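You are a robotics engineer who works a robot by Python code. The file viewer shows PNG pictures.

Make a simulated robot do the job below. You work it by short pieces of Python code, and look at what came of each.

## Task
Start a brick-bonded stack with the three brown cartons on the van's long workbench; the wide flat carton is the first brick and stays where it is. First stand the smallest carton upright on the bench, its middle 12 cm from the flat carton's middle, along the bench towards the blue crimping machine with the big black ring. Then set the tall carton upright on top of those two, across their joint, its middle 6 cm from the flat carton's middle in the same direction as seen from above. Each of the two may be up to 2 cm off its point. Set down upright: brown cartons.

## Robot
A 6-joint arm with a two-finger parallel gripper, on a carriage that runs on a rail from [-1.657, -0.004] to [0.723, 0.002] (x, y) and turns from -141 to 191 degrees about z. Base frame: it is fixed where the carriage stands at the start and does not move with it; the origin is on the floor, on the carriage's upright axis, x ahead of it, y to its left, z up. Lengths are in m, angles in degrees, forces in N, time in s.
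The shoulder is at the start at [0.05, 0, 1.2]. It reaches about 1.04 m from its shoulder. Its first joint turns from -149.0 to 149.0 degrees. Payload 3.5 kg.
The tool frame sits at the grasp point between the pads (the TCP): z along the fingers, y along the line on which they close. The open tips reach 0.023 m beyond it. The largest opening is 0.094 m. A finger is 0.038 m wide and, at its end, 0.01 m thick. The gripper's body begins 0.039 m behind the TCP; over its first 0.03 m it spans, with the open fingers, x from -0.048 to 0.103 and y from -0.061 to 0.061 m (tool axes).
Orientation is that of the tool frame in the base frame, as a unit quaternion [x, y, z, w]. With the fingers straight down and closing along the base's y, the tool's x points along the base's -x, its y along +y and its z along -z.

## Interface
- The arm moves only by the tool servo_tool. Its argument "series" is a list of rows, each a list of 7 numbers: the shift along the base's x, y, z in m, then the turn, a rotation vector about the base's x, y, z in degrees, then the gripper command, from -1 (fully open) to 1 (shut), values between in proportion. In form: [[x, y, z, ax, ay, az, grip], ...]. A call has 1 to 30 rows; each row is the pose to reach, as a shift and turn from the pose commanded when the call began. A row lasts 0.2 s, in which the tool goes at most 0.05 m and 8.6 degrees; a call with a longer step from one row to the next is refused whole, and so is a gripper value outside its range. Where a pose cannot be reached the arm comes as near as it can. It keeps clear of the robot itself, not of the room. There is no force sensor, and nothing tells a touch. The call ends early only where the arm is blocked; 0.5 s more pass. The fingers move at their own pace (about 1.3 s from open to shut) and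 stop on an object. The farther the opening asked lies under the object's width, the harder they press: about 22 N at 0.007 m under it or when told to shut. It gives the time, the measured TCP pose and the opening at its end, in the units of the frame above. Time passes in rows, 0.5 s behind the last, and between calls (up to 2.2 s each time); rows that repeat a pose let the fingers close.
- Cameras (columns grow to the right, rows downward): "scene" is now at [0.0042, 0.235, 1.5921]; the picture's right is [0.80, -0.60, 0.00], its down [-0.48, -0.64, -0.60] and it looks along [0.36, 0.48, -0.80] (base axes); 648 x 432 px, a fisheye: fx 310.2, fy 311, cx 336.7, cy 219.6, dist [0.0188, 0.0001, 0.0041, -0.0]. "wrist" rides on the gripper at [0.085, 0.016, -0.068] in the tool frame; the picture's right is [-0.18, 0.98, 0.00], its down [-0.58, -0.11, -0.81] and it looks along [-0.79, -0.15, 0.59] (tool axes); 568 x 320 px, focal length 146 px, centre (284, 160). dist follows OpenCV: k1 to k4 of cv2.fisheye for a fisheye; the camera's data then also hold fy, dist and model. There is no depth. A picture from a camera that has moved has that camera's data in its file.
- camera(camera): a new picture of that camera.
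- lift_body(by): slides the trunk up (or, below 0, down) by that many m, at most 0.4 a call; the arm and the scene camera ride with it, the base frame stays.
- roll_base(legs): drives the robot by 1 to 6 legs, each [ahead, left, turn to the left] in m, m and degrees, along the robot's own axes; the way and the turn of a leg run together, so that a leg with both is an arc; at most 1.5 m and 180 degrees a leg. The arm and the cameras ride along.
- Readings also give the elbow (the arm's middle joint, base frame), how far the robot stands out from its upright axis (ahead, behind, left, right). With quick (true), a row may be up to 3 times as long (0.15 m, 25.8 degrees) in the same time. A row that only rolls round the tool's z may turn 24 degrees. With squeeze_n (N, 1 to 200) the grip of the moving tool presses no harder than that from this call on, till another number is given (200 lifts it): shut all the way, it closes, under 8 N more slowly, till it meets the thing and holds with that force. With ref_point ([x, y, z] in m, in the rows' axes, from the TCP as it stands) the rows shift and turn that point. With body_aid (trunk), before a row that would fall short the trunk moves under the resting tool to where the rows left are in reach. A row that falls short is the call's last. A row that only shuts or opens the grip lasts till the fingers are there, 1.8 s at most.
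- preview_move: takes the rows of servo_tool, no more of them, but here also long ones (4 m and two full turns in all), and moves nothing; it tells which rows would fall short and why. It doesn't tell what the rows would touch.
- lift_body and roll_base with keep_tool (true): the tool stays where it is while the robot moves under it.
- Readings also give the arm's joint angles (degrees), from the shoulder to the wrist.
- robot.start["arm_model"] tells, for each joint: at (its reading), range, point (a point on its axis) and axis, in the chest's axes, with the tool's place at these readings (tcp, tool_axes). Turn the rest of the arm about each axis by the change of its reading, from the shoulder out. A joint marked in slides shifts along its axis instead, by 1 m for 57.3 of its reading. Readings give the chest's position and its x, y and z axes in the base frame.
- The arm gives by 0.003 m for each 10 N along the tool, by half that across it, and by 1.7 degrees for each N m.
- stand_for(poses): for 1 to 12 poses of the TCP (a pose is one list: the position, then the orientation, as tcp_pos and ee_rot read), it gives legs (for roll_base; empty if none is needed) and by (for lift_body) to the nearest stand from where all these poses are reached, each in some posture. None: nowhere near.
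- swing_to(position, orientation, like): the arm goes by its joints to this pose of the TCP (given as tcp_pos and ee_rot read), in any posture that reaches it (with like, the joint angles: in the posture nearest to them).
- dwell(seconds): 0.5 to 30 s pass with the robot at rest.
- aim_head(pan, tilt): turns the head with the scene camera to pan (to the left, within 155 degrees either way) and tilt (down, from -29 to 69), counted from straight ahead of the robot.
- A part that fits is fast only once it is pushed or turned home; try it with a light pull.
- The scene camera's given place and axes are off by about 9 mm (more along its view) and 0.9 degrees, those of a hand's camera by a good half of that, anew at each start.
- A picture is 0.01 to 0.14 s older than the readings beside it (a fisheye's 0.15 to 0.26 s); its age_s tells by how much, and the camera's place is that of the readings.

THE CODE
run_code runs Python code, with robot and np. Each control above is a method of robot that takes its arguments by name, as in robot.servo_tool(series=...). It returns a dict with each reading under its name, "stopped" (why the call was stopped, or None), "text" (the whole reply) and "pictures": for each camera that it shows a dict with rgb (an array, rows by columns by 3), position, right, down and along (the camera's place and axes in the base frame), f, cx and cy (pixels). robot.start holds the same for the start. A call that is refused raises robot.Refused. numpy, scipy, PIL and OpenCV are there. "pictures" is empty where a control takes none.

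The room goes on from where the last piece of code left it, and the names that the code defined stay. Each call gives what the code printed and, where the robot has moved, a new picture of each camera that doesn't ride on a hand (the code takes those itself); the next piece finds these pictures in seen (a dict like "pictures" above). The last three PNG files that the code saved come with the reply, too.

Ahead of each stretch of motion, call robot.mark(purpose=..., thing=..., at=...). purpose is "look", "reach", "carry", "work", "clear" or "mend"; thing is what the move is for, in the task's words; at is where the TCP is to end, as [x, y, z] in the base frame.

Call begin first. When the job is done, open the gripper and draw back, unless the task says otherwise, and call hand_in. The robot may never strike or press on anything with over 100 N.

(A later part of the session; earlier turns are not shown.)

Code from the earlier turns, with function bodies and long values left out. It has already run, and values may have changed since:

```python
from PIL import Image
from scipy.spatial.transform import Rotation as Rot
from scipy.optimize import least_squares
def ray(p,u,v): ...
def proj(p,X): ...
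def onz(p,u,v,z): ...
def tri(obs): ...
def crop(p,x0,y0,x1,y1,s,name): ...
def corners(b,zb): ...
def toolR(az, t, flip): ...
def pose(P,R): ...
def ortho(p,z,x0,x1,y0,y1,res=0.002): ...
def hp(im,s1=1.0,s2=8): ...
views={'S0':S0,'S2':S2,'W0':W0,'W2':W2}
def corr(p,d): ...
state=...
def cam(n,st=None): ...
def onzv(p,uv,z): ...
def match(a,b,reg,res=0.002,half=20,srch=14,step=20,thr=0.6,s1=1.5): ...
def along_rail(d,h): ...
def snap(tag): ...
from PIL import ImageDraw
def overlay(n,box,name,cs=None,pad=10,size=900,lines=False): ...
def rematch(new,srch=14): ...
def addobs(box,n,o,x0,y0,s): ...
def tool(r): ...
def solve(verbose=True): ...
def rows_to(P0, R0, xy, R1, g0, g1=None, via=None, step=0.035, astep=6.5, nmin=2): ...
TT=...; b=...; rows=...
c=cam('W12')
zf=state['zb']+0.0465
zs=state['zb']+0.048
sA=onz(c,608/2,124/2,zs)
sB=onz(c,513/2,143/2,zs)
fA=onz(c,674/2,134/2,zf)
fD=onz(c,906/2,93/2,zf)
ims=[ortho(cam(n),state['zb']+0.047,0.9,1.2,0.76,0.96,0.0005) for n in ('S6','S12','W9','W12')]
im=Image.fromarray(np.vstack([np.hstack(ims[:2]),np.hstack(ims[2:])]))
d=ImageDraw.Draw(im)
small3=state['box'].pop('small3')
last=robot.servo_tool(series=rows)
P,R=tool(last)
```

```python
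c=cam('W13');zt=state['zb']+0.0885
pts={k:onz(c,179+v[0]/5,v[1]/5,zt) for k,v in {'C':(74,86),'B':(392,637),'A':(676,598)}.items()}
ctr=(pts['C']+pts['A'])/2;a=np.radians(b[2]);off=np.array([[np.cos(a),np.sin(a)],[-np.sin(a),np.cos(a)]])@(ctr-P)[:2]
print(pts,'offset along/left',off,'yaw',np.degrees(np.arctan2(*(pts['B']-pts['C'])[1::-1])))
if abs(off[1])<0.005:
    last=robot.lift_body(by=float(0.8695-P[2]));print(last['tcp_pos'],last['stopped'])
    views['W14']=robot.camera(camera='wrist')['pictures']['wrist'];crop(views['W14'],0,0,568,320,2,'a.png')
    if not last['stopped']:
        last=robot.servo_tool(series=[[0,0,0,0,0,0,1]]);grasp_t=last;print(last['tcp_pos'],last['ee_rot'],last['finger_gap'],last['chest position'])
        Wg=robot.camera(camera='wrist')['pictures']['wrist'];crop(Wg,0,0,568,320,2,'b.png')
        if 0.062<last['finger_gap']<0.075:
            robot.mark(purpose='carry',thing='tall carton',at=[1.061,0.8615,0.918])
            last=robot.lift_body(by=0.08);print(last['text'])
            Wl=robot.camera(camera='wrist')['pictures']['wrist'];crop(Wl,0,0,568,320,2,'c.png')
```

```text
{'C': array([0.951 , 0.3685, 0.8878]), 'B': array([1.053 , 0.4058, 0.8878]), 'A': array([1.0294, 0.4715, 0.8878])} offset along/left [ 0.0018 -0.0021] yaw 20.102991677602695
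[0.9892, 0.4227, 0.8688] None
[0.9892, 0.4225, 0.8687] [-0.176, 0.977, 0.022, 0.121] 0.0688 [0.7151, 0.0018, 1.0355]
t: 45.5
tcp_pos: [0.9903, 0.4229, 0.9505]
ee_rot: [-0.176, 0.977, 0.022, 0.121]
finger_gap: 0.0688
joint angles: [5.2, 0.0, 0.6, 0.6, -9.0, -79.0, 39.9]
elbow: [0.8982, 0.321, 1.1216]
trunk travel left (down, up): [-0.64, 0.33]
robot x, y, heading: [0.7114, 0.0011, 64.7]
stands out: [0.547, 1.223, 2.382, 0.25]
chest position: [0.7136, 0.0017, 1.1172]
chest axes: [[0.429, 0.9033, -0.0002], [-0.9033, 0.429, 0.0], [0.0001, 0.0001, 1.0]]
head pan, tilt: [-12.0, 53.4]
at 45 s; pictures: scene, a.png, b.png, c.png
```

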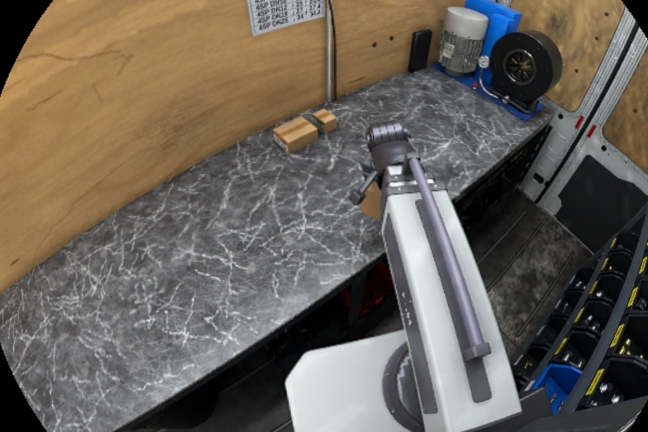

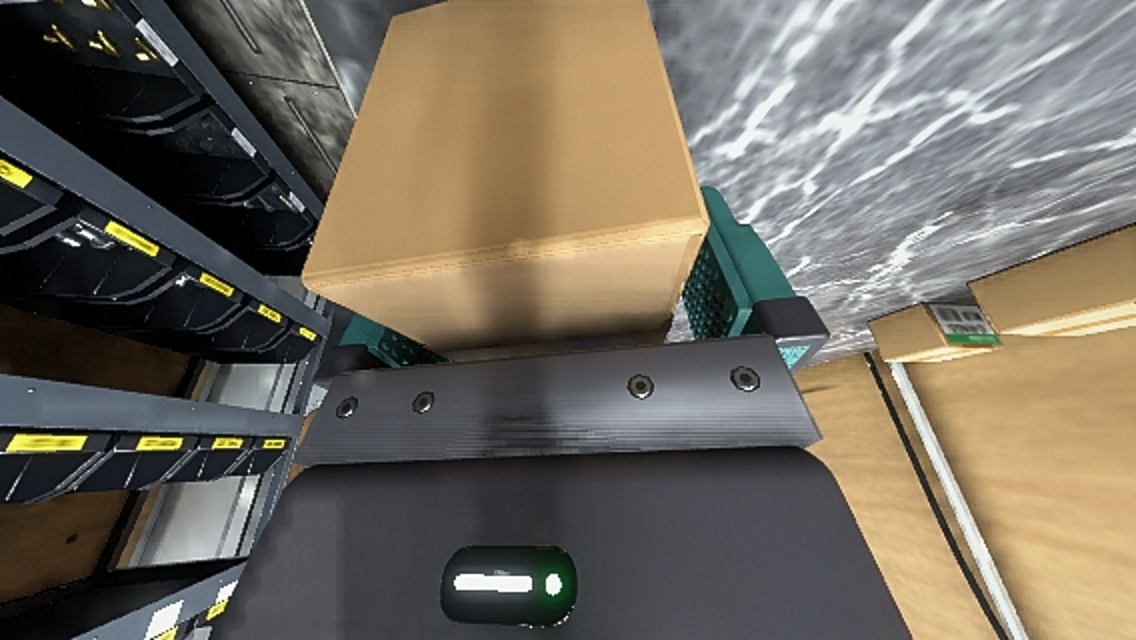

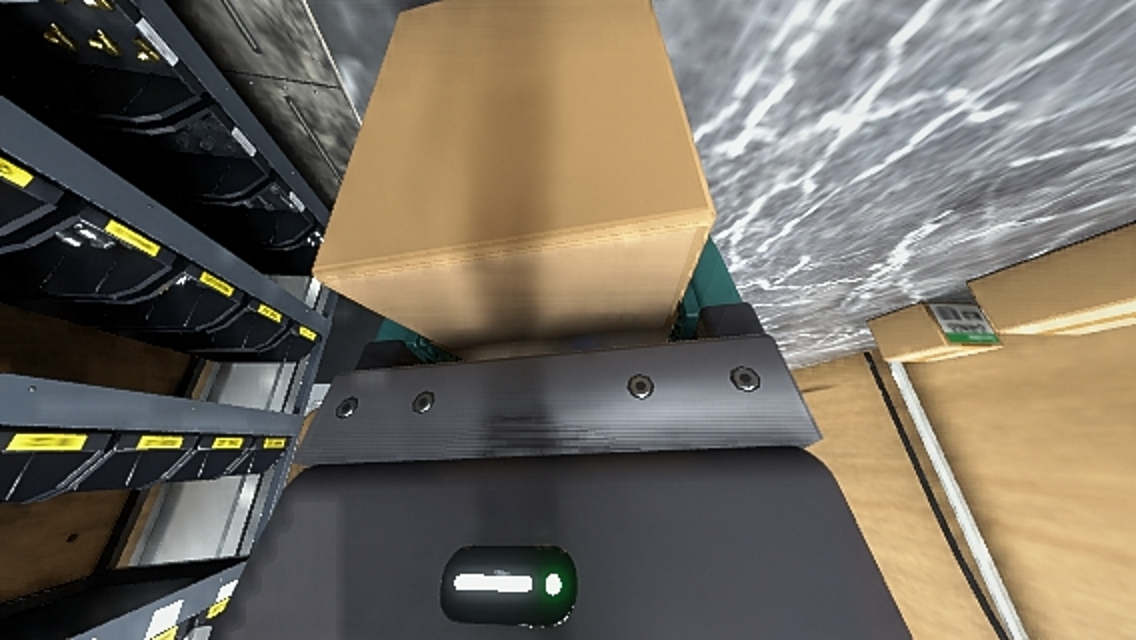

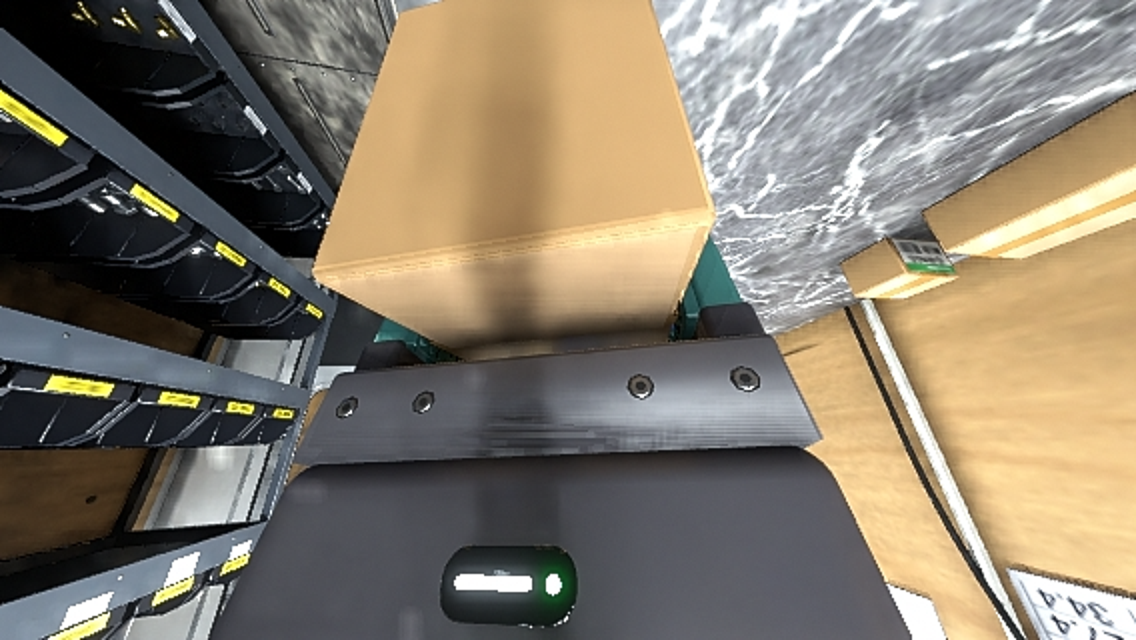

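```python
P,R=tool(last)
Rt=Rot.from_euler('z',1-b[2],degrees=True).as_matrix()@R
rows=rows_to(P,R,[1.0615,0.8610],Rt,1,step=0.028);print(len(rows),rows[-1])
pv=robot.preview_move(series=rows)['text'];print(pv)
if pv.startswith('every row'):
    robot.mark(purpose='carry',thing='tall carton',at=[1.0615,0.861,0.917])
    last=robot.servo_tool(series=rows);print(last['text'])
    snap('15')
    crop(views['S15'],260,70,360,165,9,'c.png')
```

```text
16 [0.07120000000000015, 0.4381, 1.1102230246251565e-16, 3.934723370500458e-16, 2.5420889053535044e-16, -19.277434095142333, 1.0]
every row is in reach
t: 49.1
tcp_pos: [1.0592, 0.8614, 0.949]
ee_rot: [-0.011, 0.992, 0.0, 0.122]
finger_gap: 0.0688
joint angles: [-6.3, 0.0, 13.2, 13.2, -13.2, -85.2, 70.3]
elbow: [0.9849, 0.7654, 1.1193]
joints allow a turn about the tool's z of: [100.0, -240.0]
trunk travel left (down, up): [-0.64, 0.33]
robot x, y, heading: [0.7114, 0.0011, 64.7]
stands out: [0.977, 1.223, 2.382, 0.25]
chest position: [0.7136, 0.0018, 1.1172]
chest axes: [[0.429, 0.9033, -0.0002], [-0.9033, 0.429, 0.0], [0.0001, 0.0002, 1.0]]
head pan, tilt: [-12.0, 53.4]
at 49 s; pictures: scene, a.png, b.png, c.png
```

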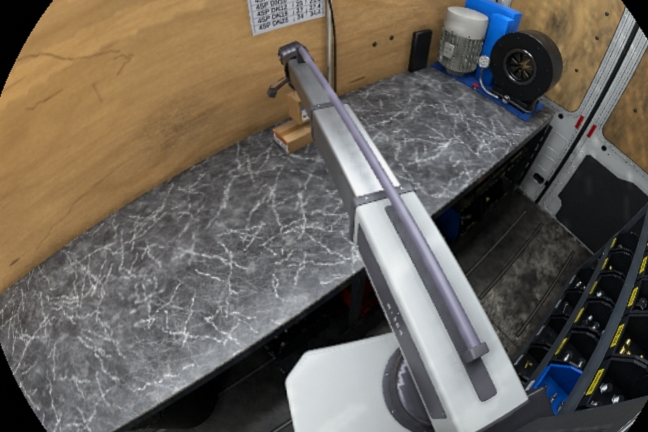

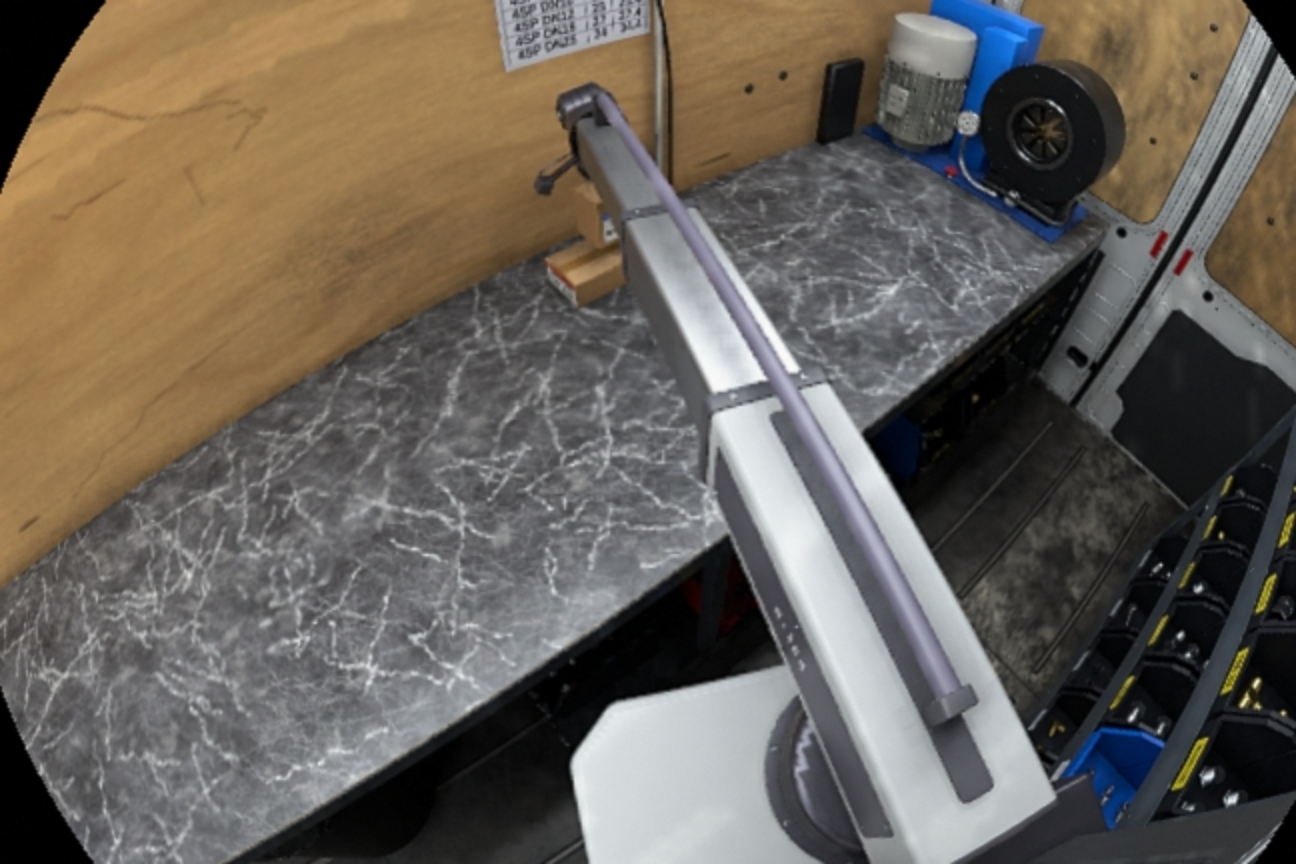

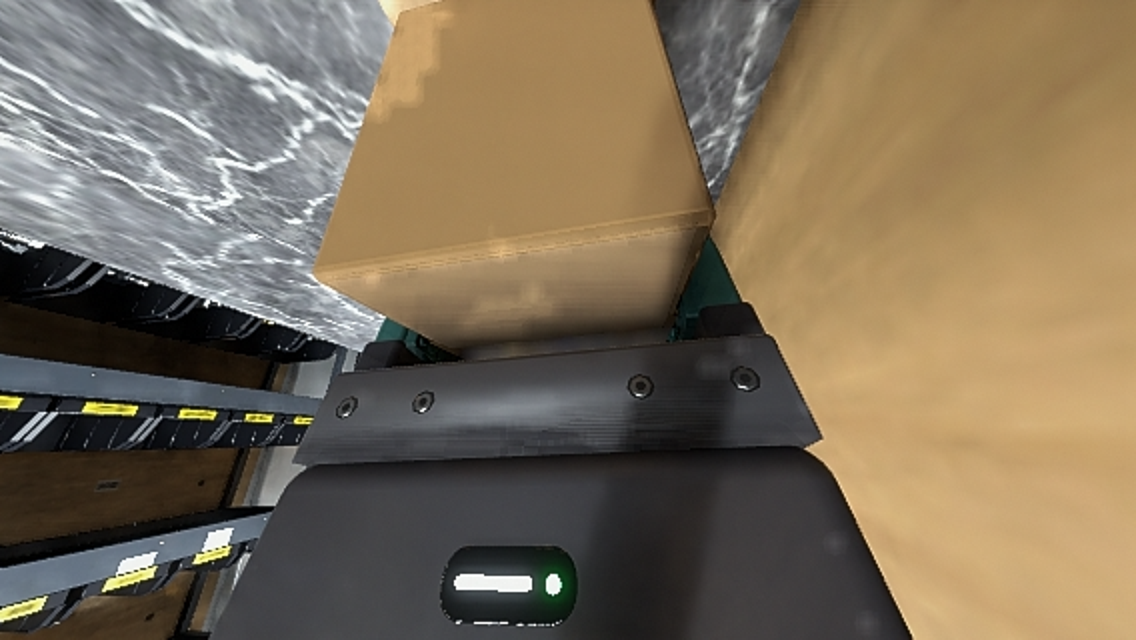

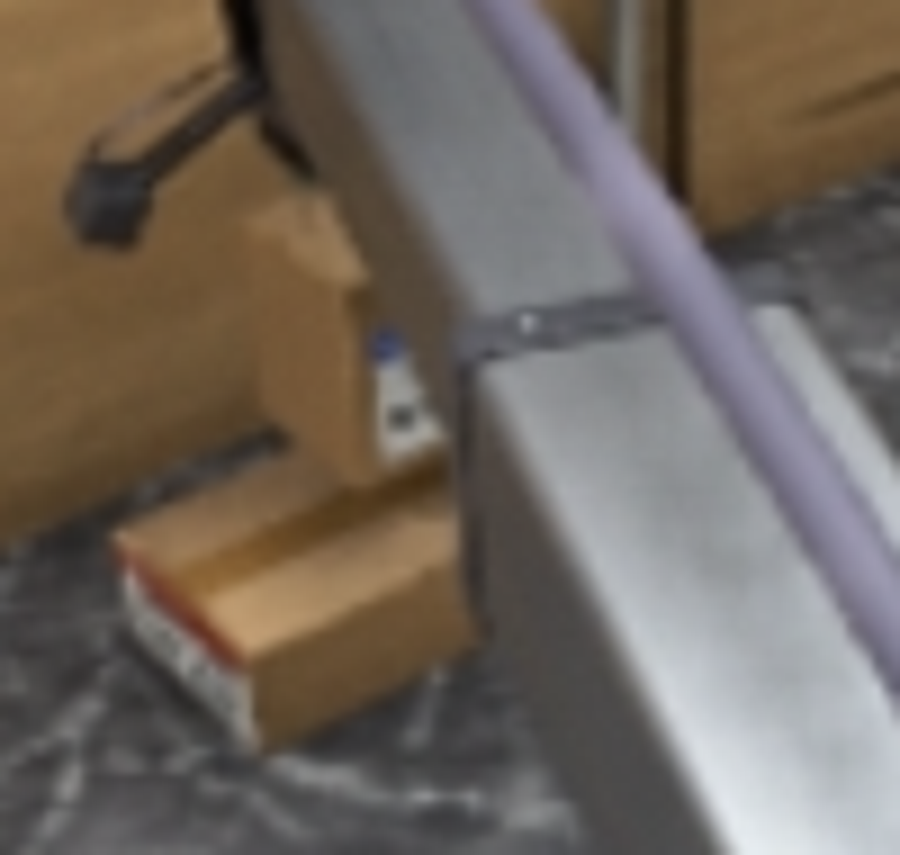

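```python
last=robot.lift_body(by=-0.0330);print(last['text'])
snap('16')
crop(views['S16'],260,60,360,155,9,'c.png')
```

```text
t: 50.1
tcp_pos: [1.0591, 0.8604, 0.9177]
ee_rot: [-0.01, 0.992, 0.002, 0.123]
finger_gap: 0.0688
joint angles: [-6.3, 0.0, 13.2, 13.2, -13.3, -85.2, 70.4]
elbow: [0.9826, 0.7674, 1.0829]
trunk travel left (down, up): [-0.607, 0.363]
robot x, y, heading: [0.7114, 0.0011, 64.7]
stands out: [0.976, 1.223, 2.382, 0.25]
chest position: [0.7154, 0.001, 1.0841]
chest axes: [[0.4291, 0.9033, 0.001], [-0.9033, 0.4291, 0.0001], [-0.0003, -0.001, 1.0]]
head pan, tilt: [-12.0, 53.4]
at 50 s; pictures: scene, a.png, b.png, c.png
```

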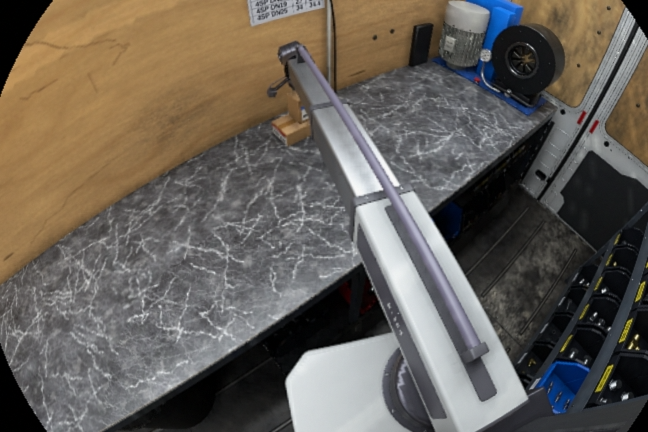

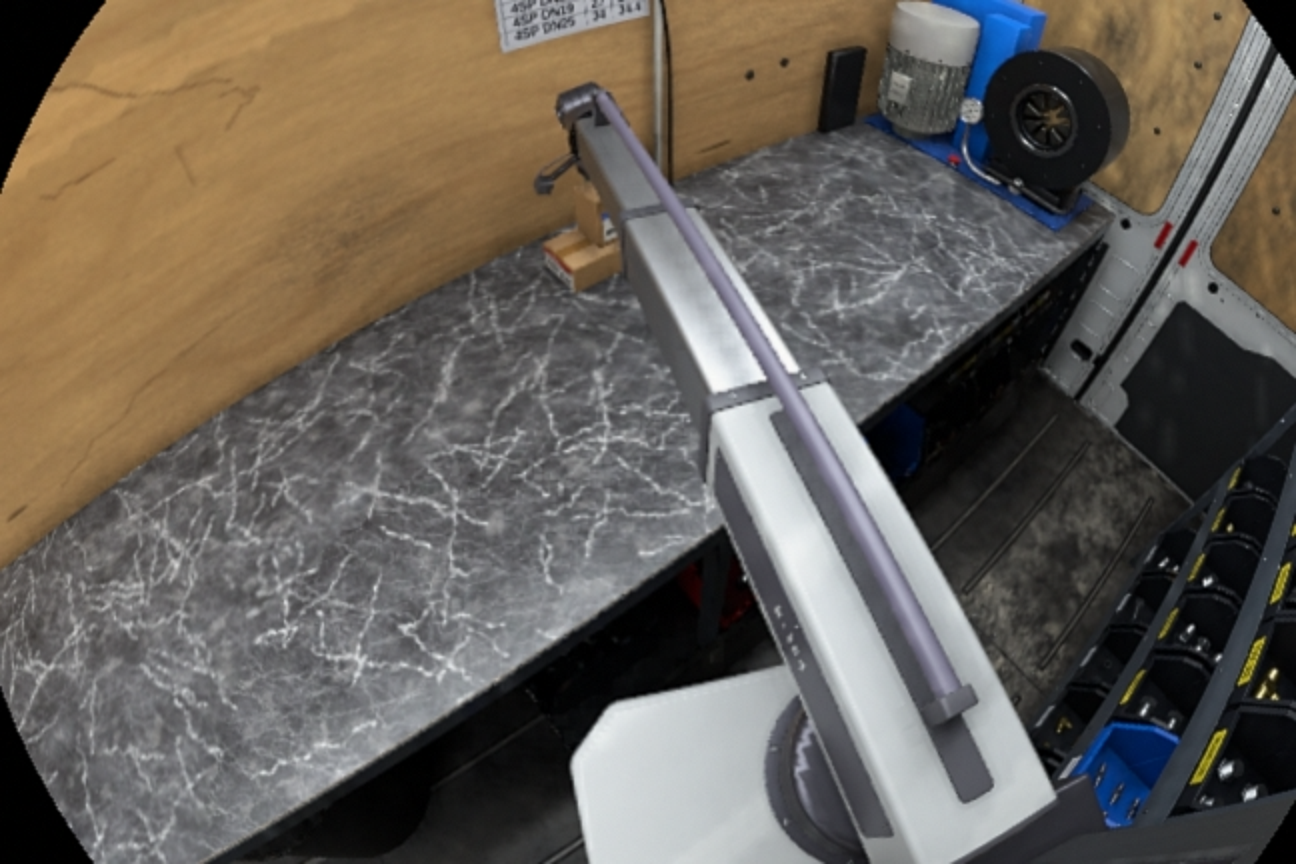

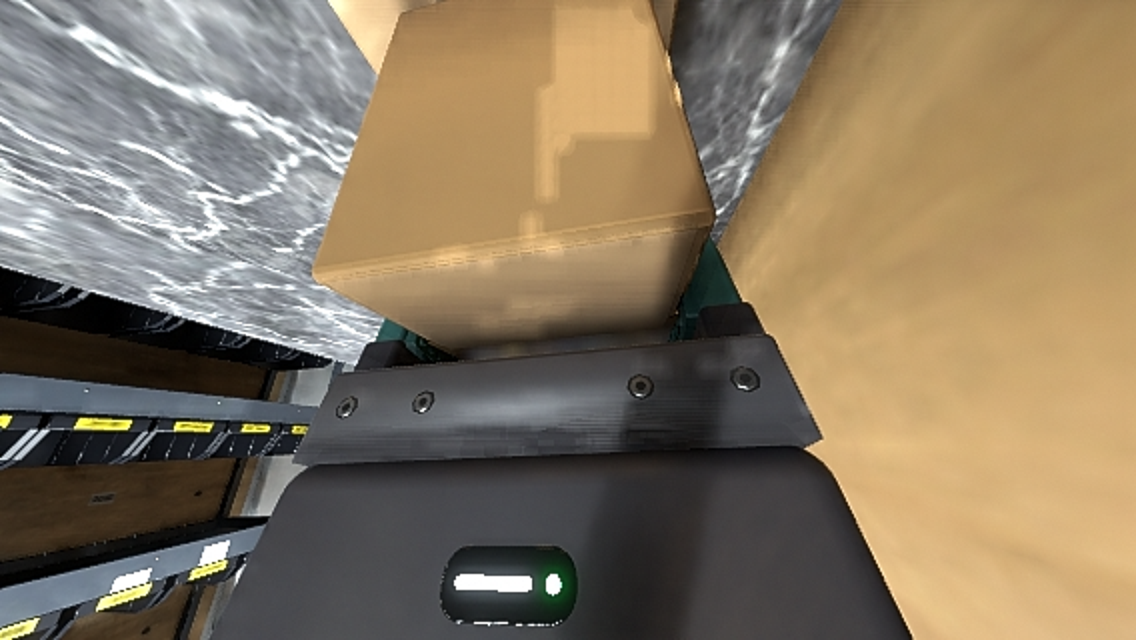

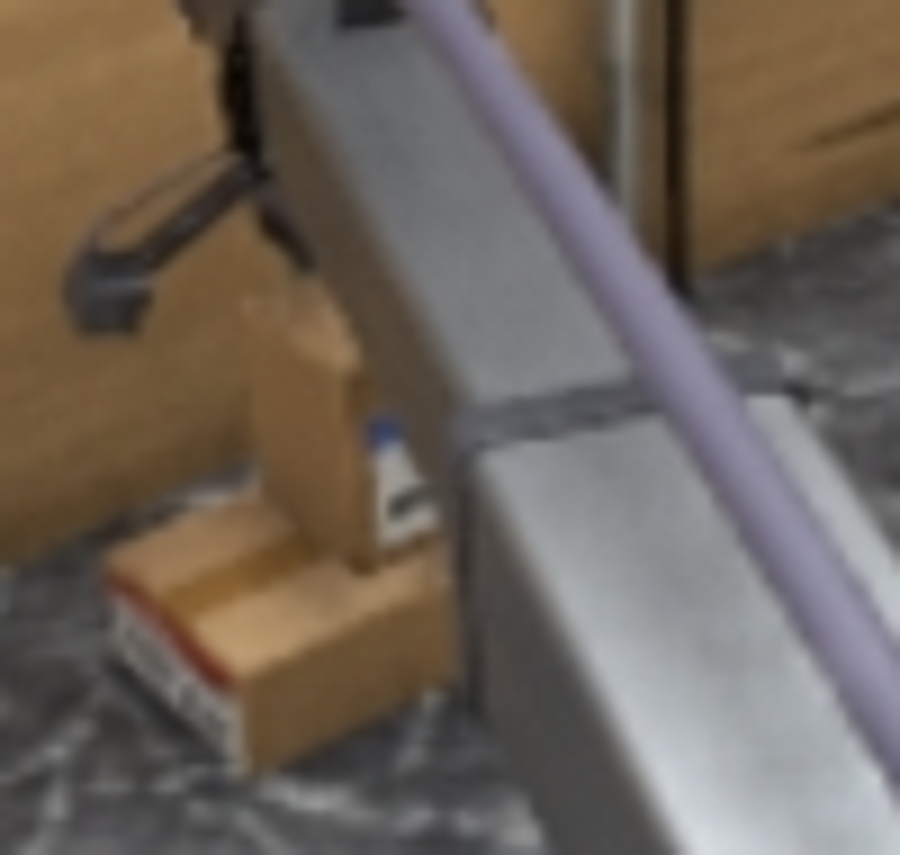

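```python
robot.mark(purpose='clear',thing='tall carton',at=[1.06,0.56,1.0])
last=robot.servo_tool(series=[[0,0,0,0,0,0,-1]]);print(last['tcp_pos'],last['finger_gap'])
if last['finger_gap']>0.085:
    last=robot.lift_body(by=0.085);print(last['tcp_pos'],last['stopped'])
    views['W17']=robot.camera(camera='wrist')['pictures']['wrist']
    P,R=tool(last)
    last=robot.servo_tool(series=rows_to(P,R,[1.06,0.56],R,-1));print(last['text'])
    snap('18')
    crop(views['W17'],0,0,568,320,2,'b.png')
    crop(views['S18'],260,95,355,180,11,'c.png')
```

```text
[1.0608, 0.8623, 0.9148] 0.094
[1.0594, 0.861, 1.0013] None
t: 54.3
tcp_pos: [1.0585, 0.6693, 1.0015]
ee_rot: [-0.01, 0.992, 0.002, 0.123]
finger_gap: 0.094
joint angles: [-1.1, 0.0, 8.1, 8.1, -12.8, -83.9, 65.2]
elbow: [0.9765, 0.5777, 1.1677]
out of reach, approached as far as the arm can: row 6 (row 6: the arm can't take that pose from this posture; short by 0.02 m and 0.0 degrees)
joints allow a turn about the tool's z of: [100.0, -230.0]
trunk travel left (down, up): [-0.692, 0.278]
robot x, y, heading: [0.7114, 0.0011, 64.7]
stands out: [0.815, 1.223, 2.382, 0.25]
chest position: [0.7151, 0.0016, 1.1683]
chest axes: [[0.429, 0.9033, 0.0002], [-0.9033, 0.429, 0.0001], [0.0, -0.0002, 1.0]]
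head pan, tilt: [-12.0, 53.4]
at 54 s; pictures: scene, a.png, b.png, c.png
```

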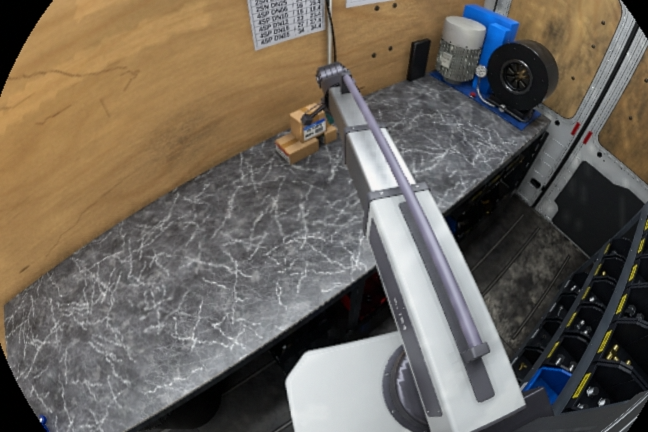

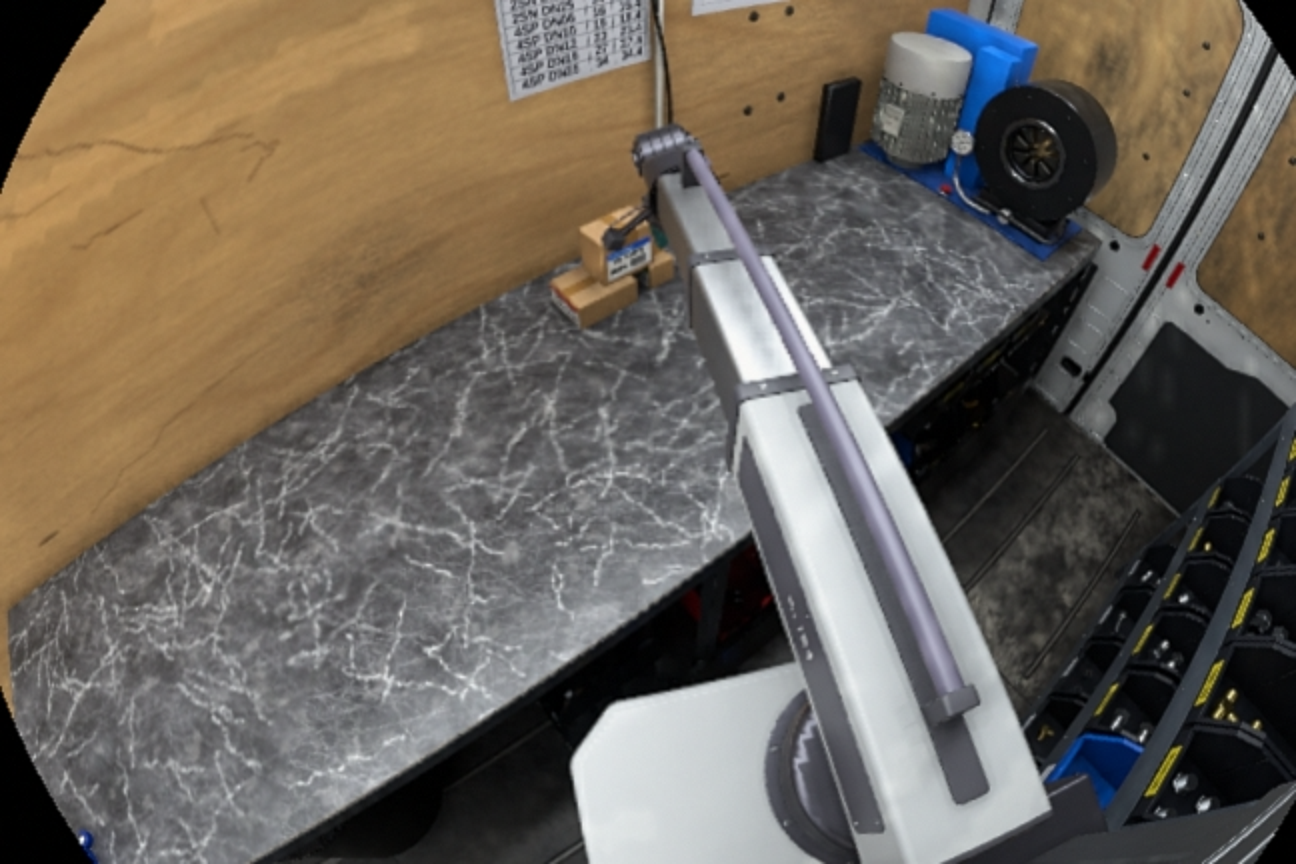

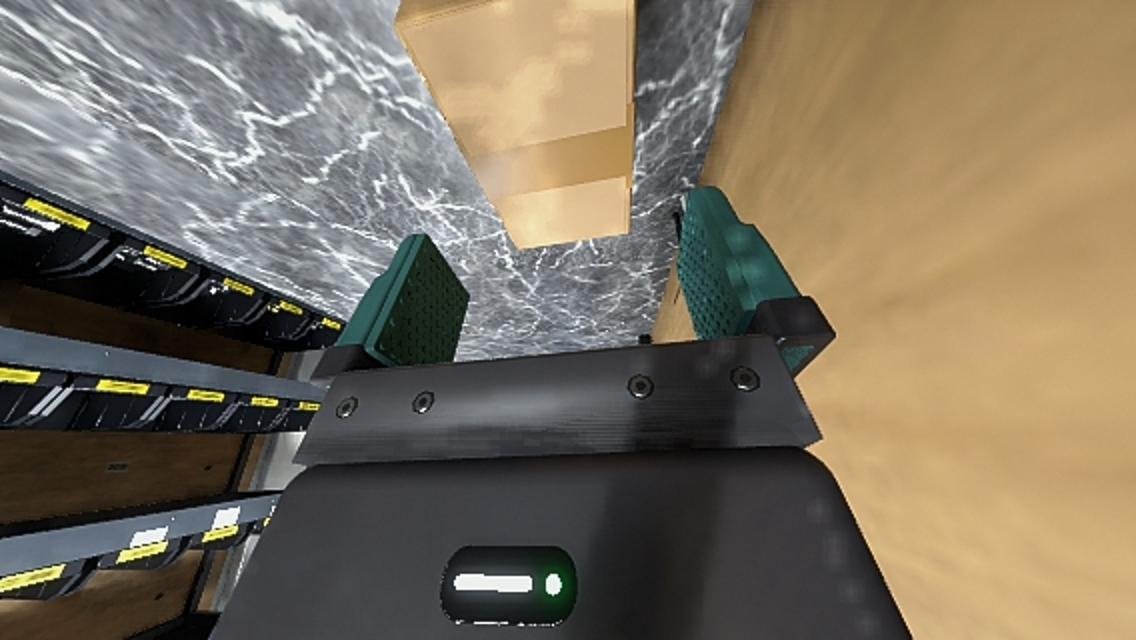

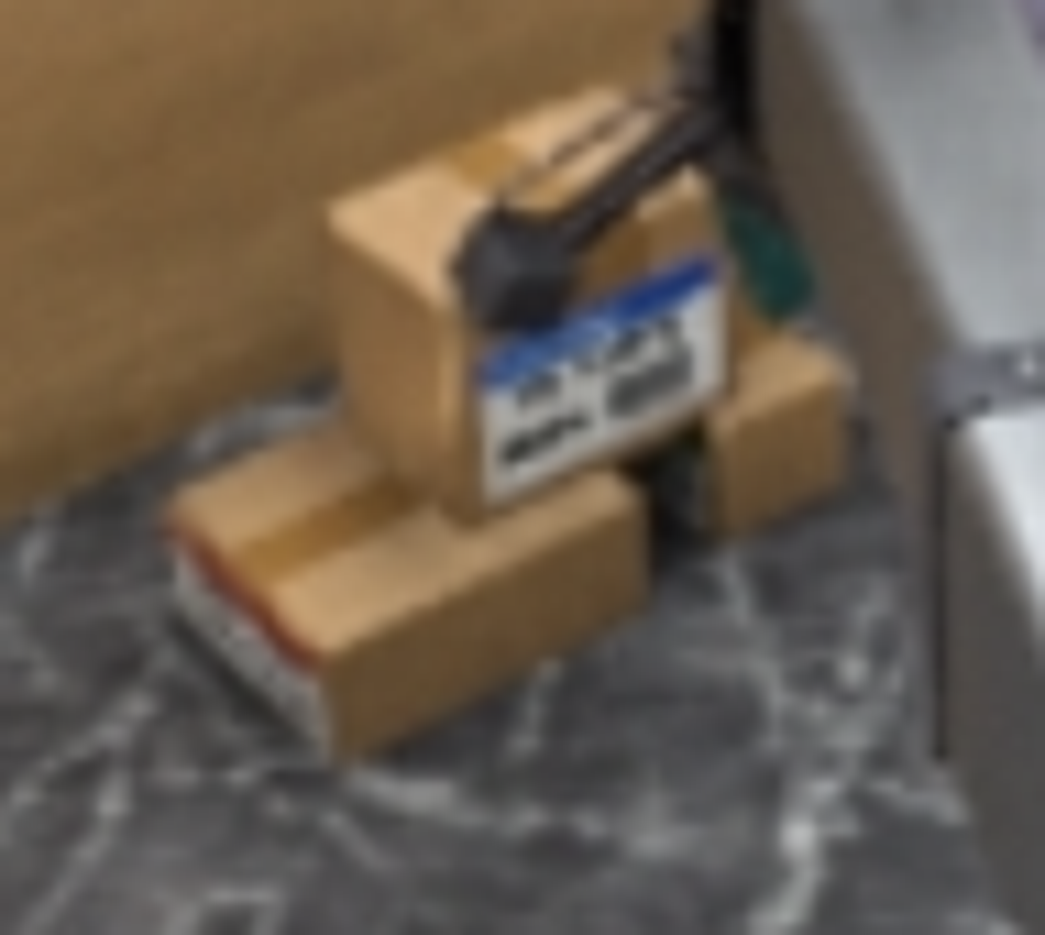

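```python
rematch([('S6','S18',(0.3,1.7,0.34,1.0))],srch=8)
c=cam('S18');zb=state['zb']
def fit(o,b0,z):
    o={k:(260+v[0]/11,95+v[1]/11) for k,v in o.items()}
    f=lambda x:np.concatenate([proj(c,corners(np.r_[x,b0[3:]],z)[k])[0]-o[k] for k in o])
    r=least_squares(f,b0[:3]);return r.x,np.abs(r.fun).max()
F=fit({'D':(162,512),'C':(328,660),'Cp':(345,772),'B':(645,492),'Bp':(652,598),'Dp':(182,615)},state['box']['flat'],zb)
Sm=fit({'C':(848,372),'Cp':(846,476),'D':(714,436),'Dp':(720,548)},small3,zb)
Tl=fit({'D':(322,212),'C':(458,318),'Cp':(476,530),'Dp':(345,418),'Bp':(738,396),'B':(718,188),'A':(602,84)},np.array([1.06,.861,1,.1087,.0689,.0882]),zb+0.0475)
print('flat',F,'small',Sm,'tall',Tl);print('small-flat',Sm[0][:2]-F[0][:2],'tall-flat',Tl[0][:2]-F[0][:2])
w=cam('W17');q={k:onz(w,u/2,v/2,zb+0.0475+0.0882) for k,(u,v) in {'C':(394,26),'B':(518,249),'A':(630,233)}.items()}
print('tall centre by wrist',(q['C']+q['A'])/2)
crop(views['W18'],0,0,568,320,2,'a.png')
```

```text
S6 S18 256 [-0.0017 -0.0001] [0.0007 0.0005]
S6 S18 272 [-0.0001 -0.    ] [0.0003 0.0003]
zb 0.7993 +- 0.0009
S [0.0024 0.0054 0.021 ] [-0.6379 -0.0384  0.5704]
W [0.0014 0.0049 0.0058] [ 0.1962  0.3064 -0.2106]
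tall [ 0.9905  0.4223 20.2682  0.1087  0.0689  0.0883]
small [ 0.6517  0.5111 46.8096  0.0748  0.0546  0.0478]
flat [1.0022 0.8615 1.0304 0.1215 0.0982 0.0461]
small2 [ 0.7057  0.5035 36.5246  0.0745  0.054   0.0483]
[(('tall', 'S0'), 6, 0.93), (('tall', 'W0'), 7, 0.96), (('tall', 'W2'), 7, 0.68), (('small', 'S0'), 6, 0.76), (('small', 'W2'), 4, 0.94), (('flat', 'S0'), 7, 0.91), (('small', 'W3'), 6, 0.54), (('tall', 'W3'), 7, 0.33), (('small', 'W4'), 4, 0.55), (('flat', 'S6'), 7, 0.44), (('small2', 'S6'), 7, 0.56), (('tall', 'S6'), 6, 0.42), (('flat', 'S4'), 7, 0.7), (('flat', 'W9'), 3, 1.09), (('small2', 'W8'), 4, 0.68), ('tips', 4, 0.84), (('S0', 'S2'), 82, 0.18), (('S0', 'W2'), 111, 0.19), (('S0', 'S3'), 85, 0.18), (('S0', 'W3'), 107, 0.3), (('W2', 'W3'), 29, 0.29), (('S3', 'S4'), 82, 0.17), (('S3', 'S6'), 99, 0.22), (('S6', 'W6'), 67, 0.21), (('S3', 'W5'), 31, 0.2), (('S6', 'S9'), 93, 0.13), (('S6', 'W7'), 90, 0.36), (('S6', 'S12'), 90, 0.14), (('S6', 'S18'), 91, 0.14)]
flat (array([1.0013, 0.8606, 2.0361]), np.float64(0.24927154907300064)) small (array([ 1.1232,  0.8594, 91.6507]), np.float64(0.4397181285252998)) tall (array([1.061 , 0.866 , 1.8417]), np.float64(1.456021249712137))
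small-flat [ 0.1218 -0.0011] tall-flat [0.0597 0.0055]
tall centre by wrist [1.0618 0.8613 0.935 ]
at 54 s; pictures: a.png
```

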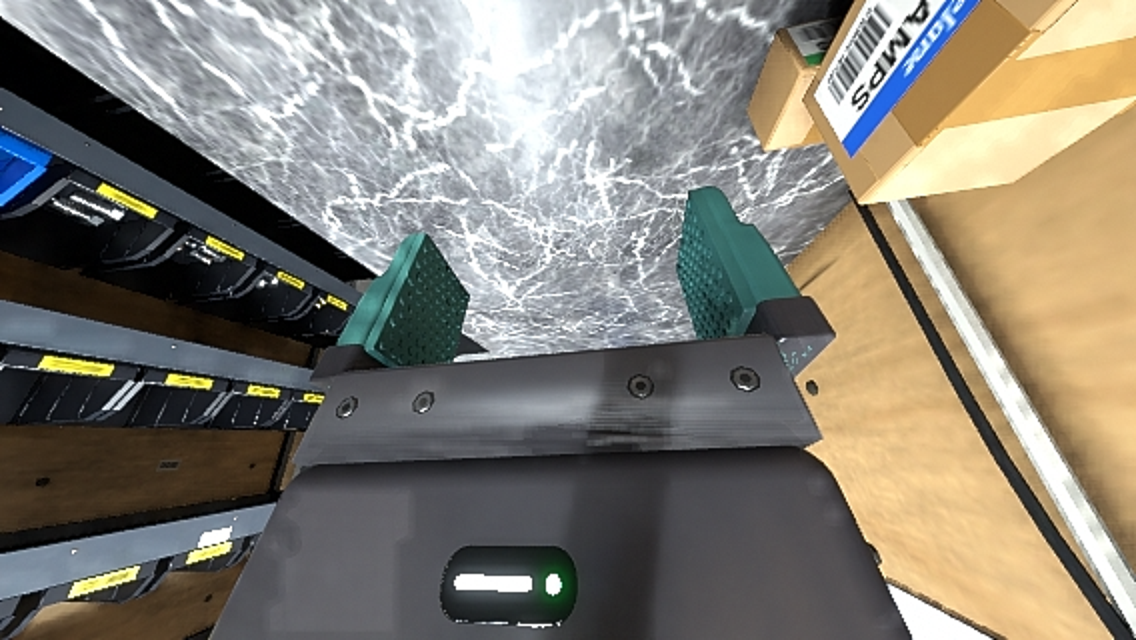

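Request:
hand_in()

```text
Handed in.
```

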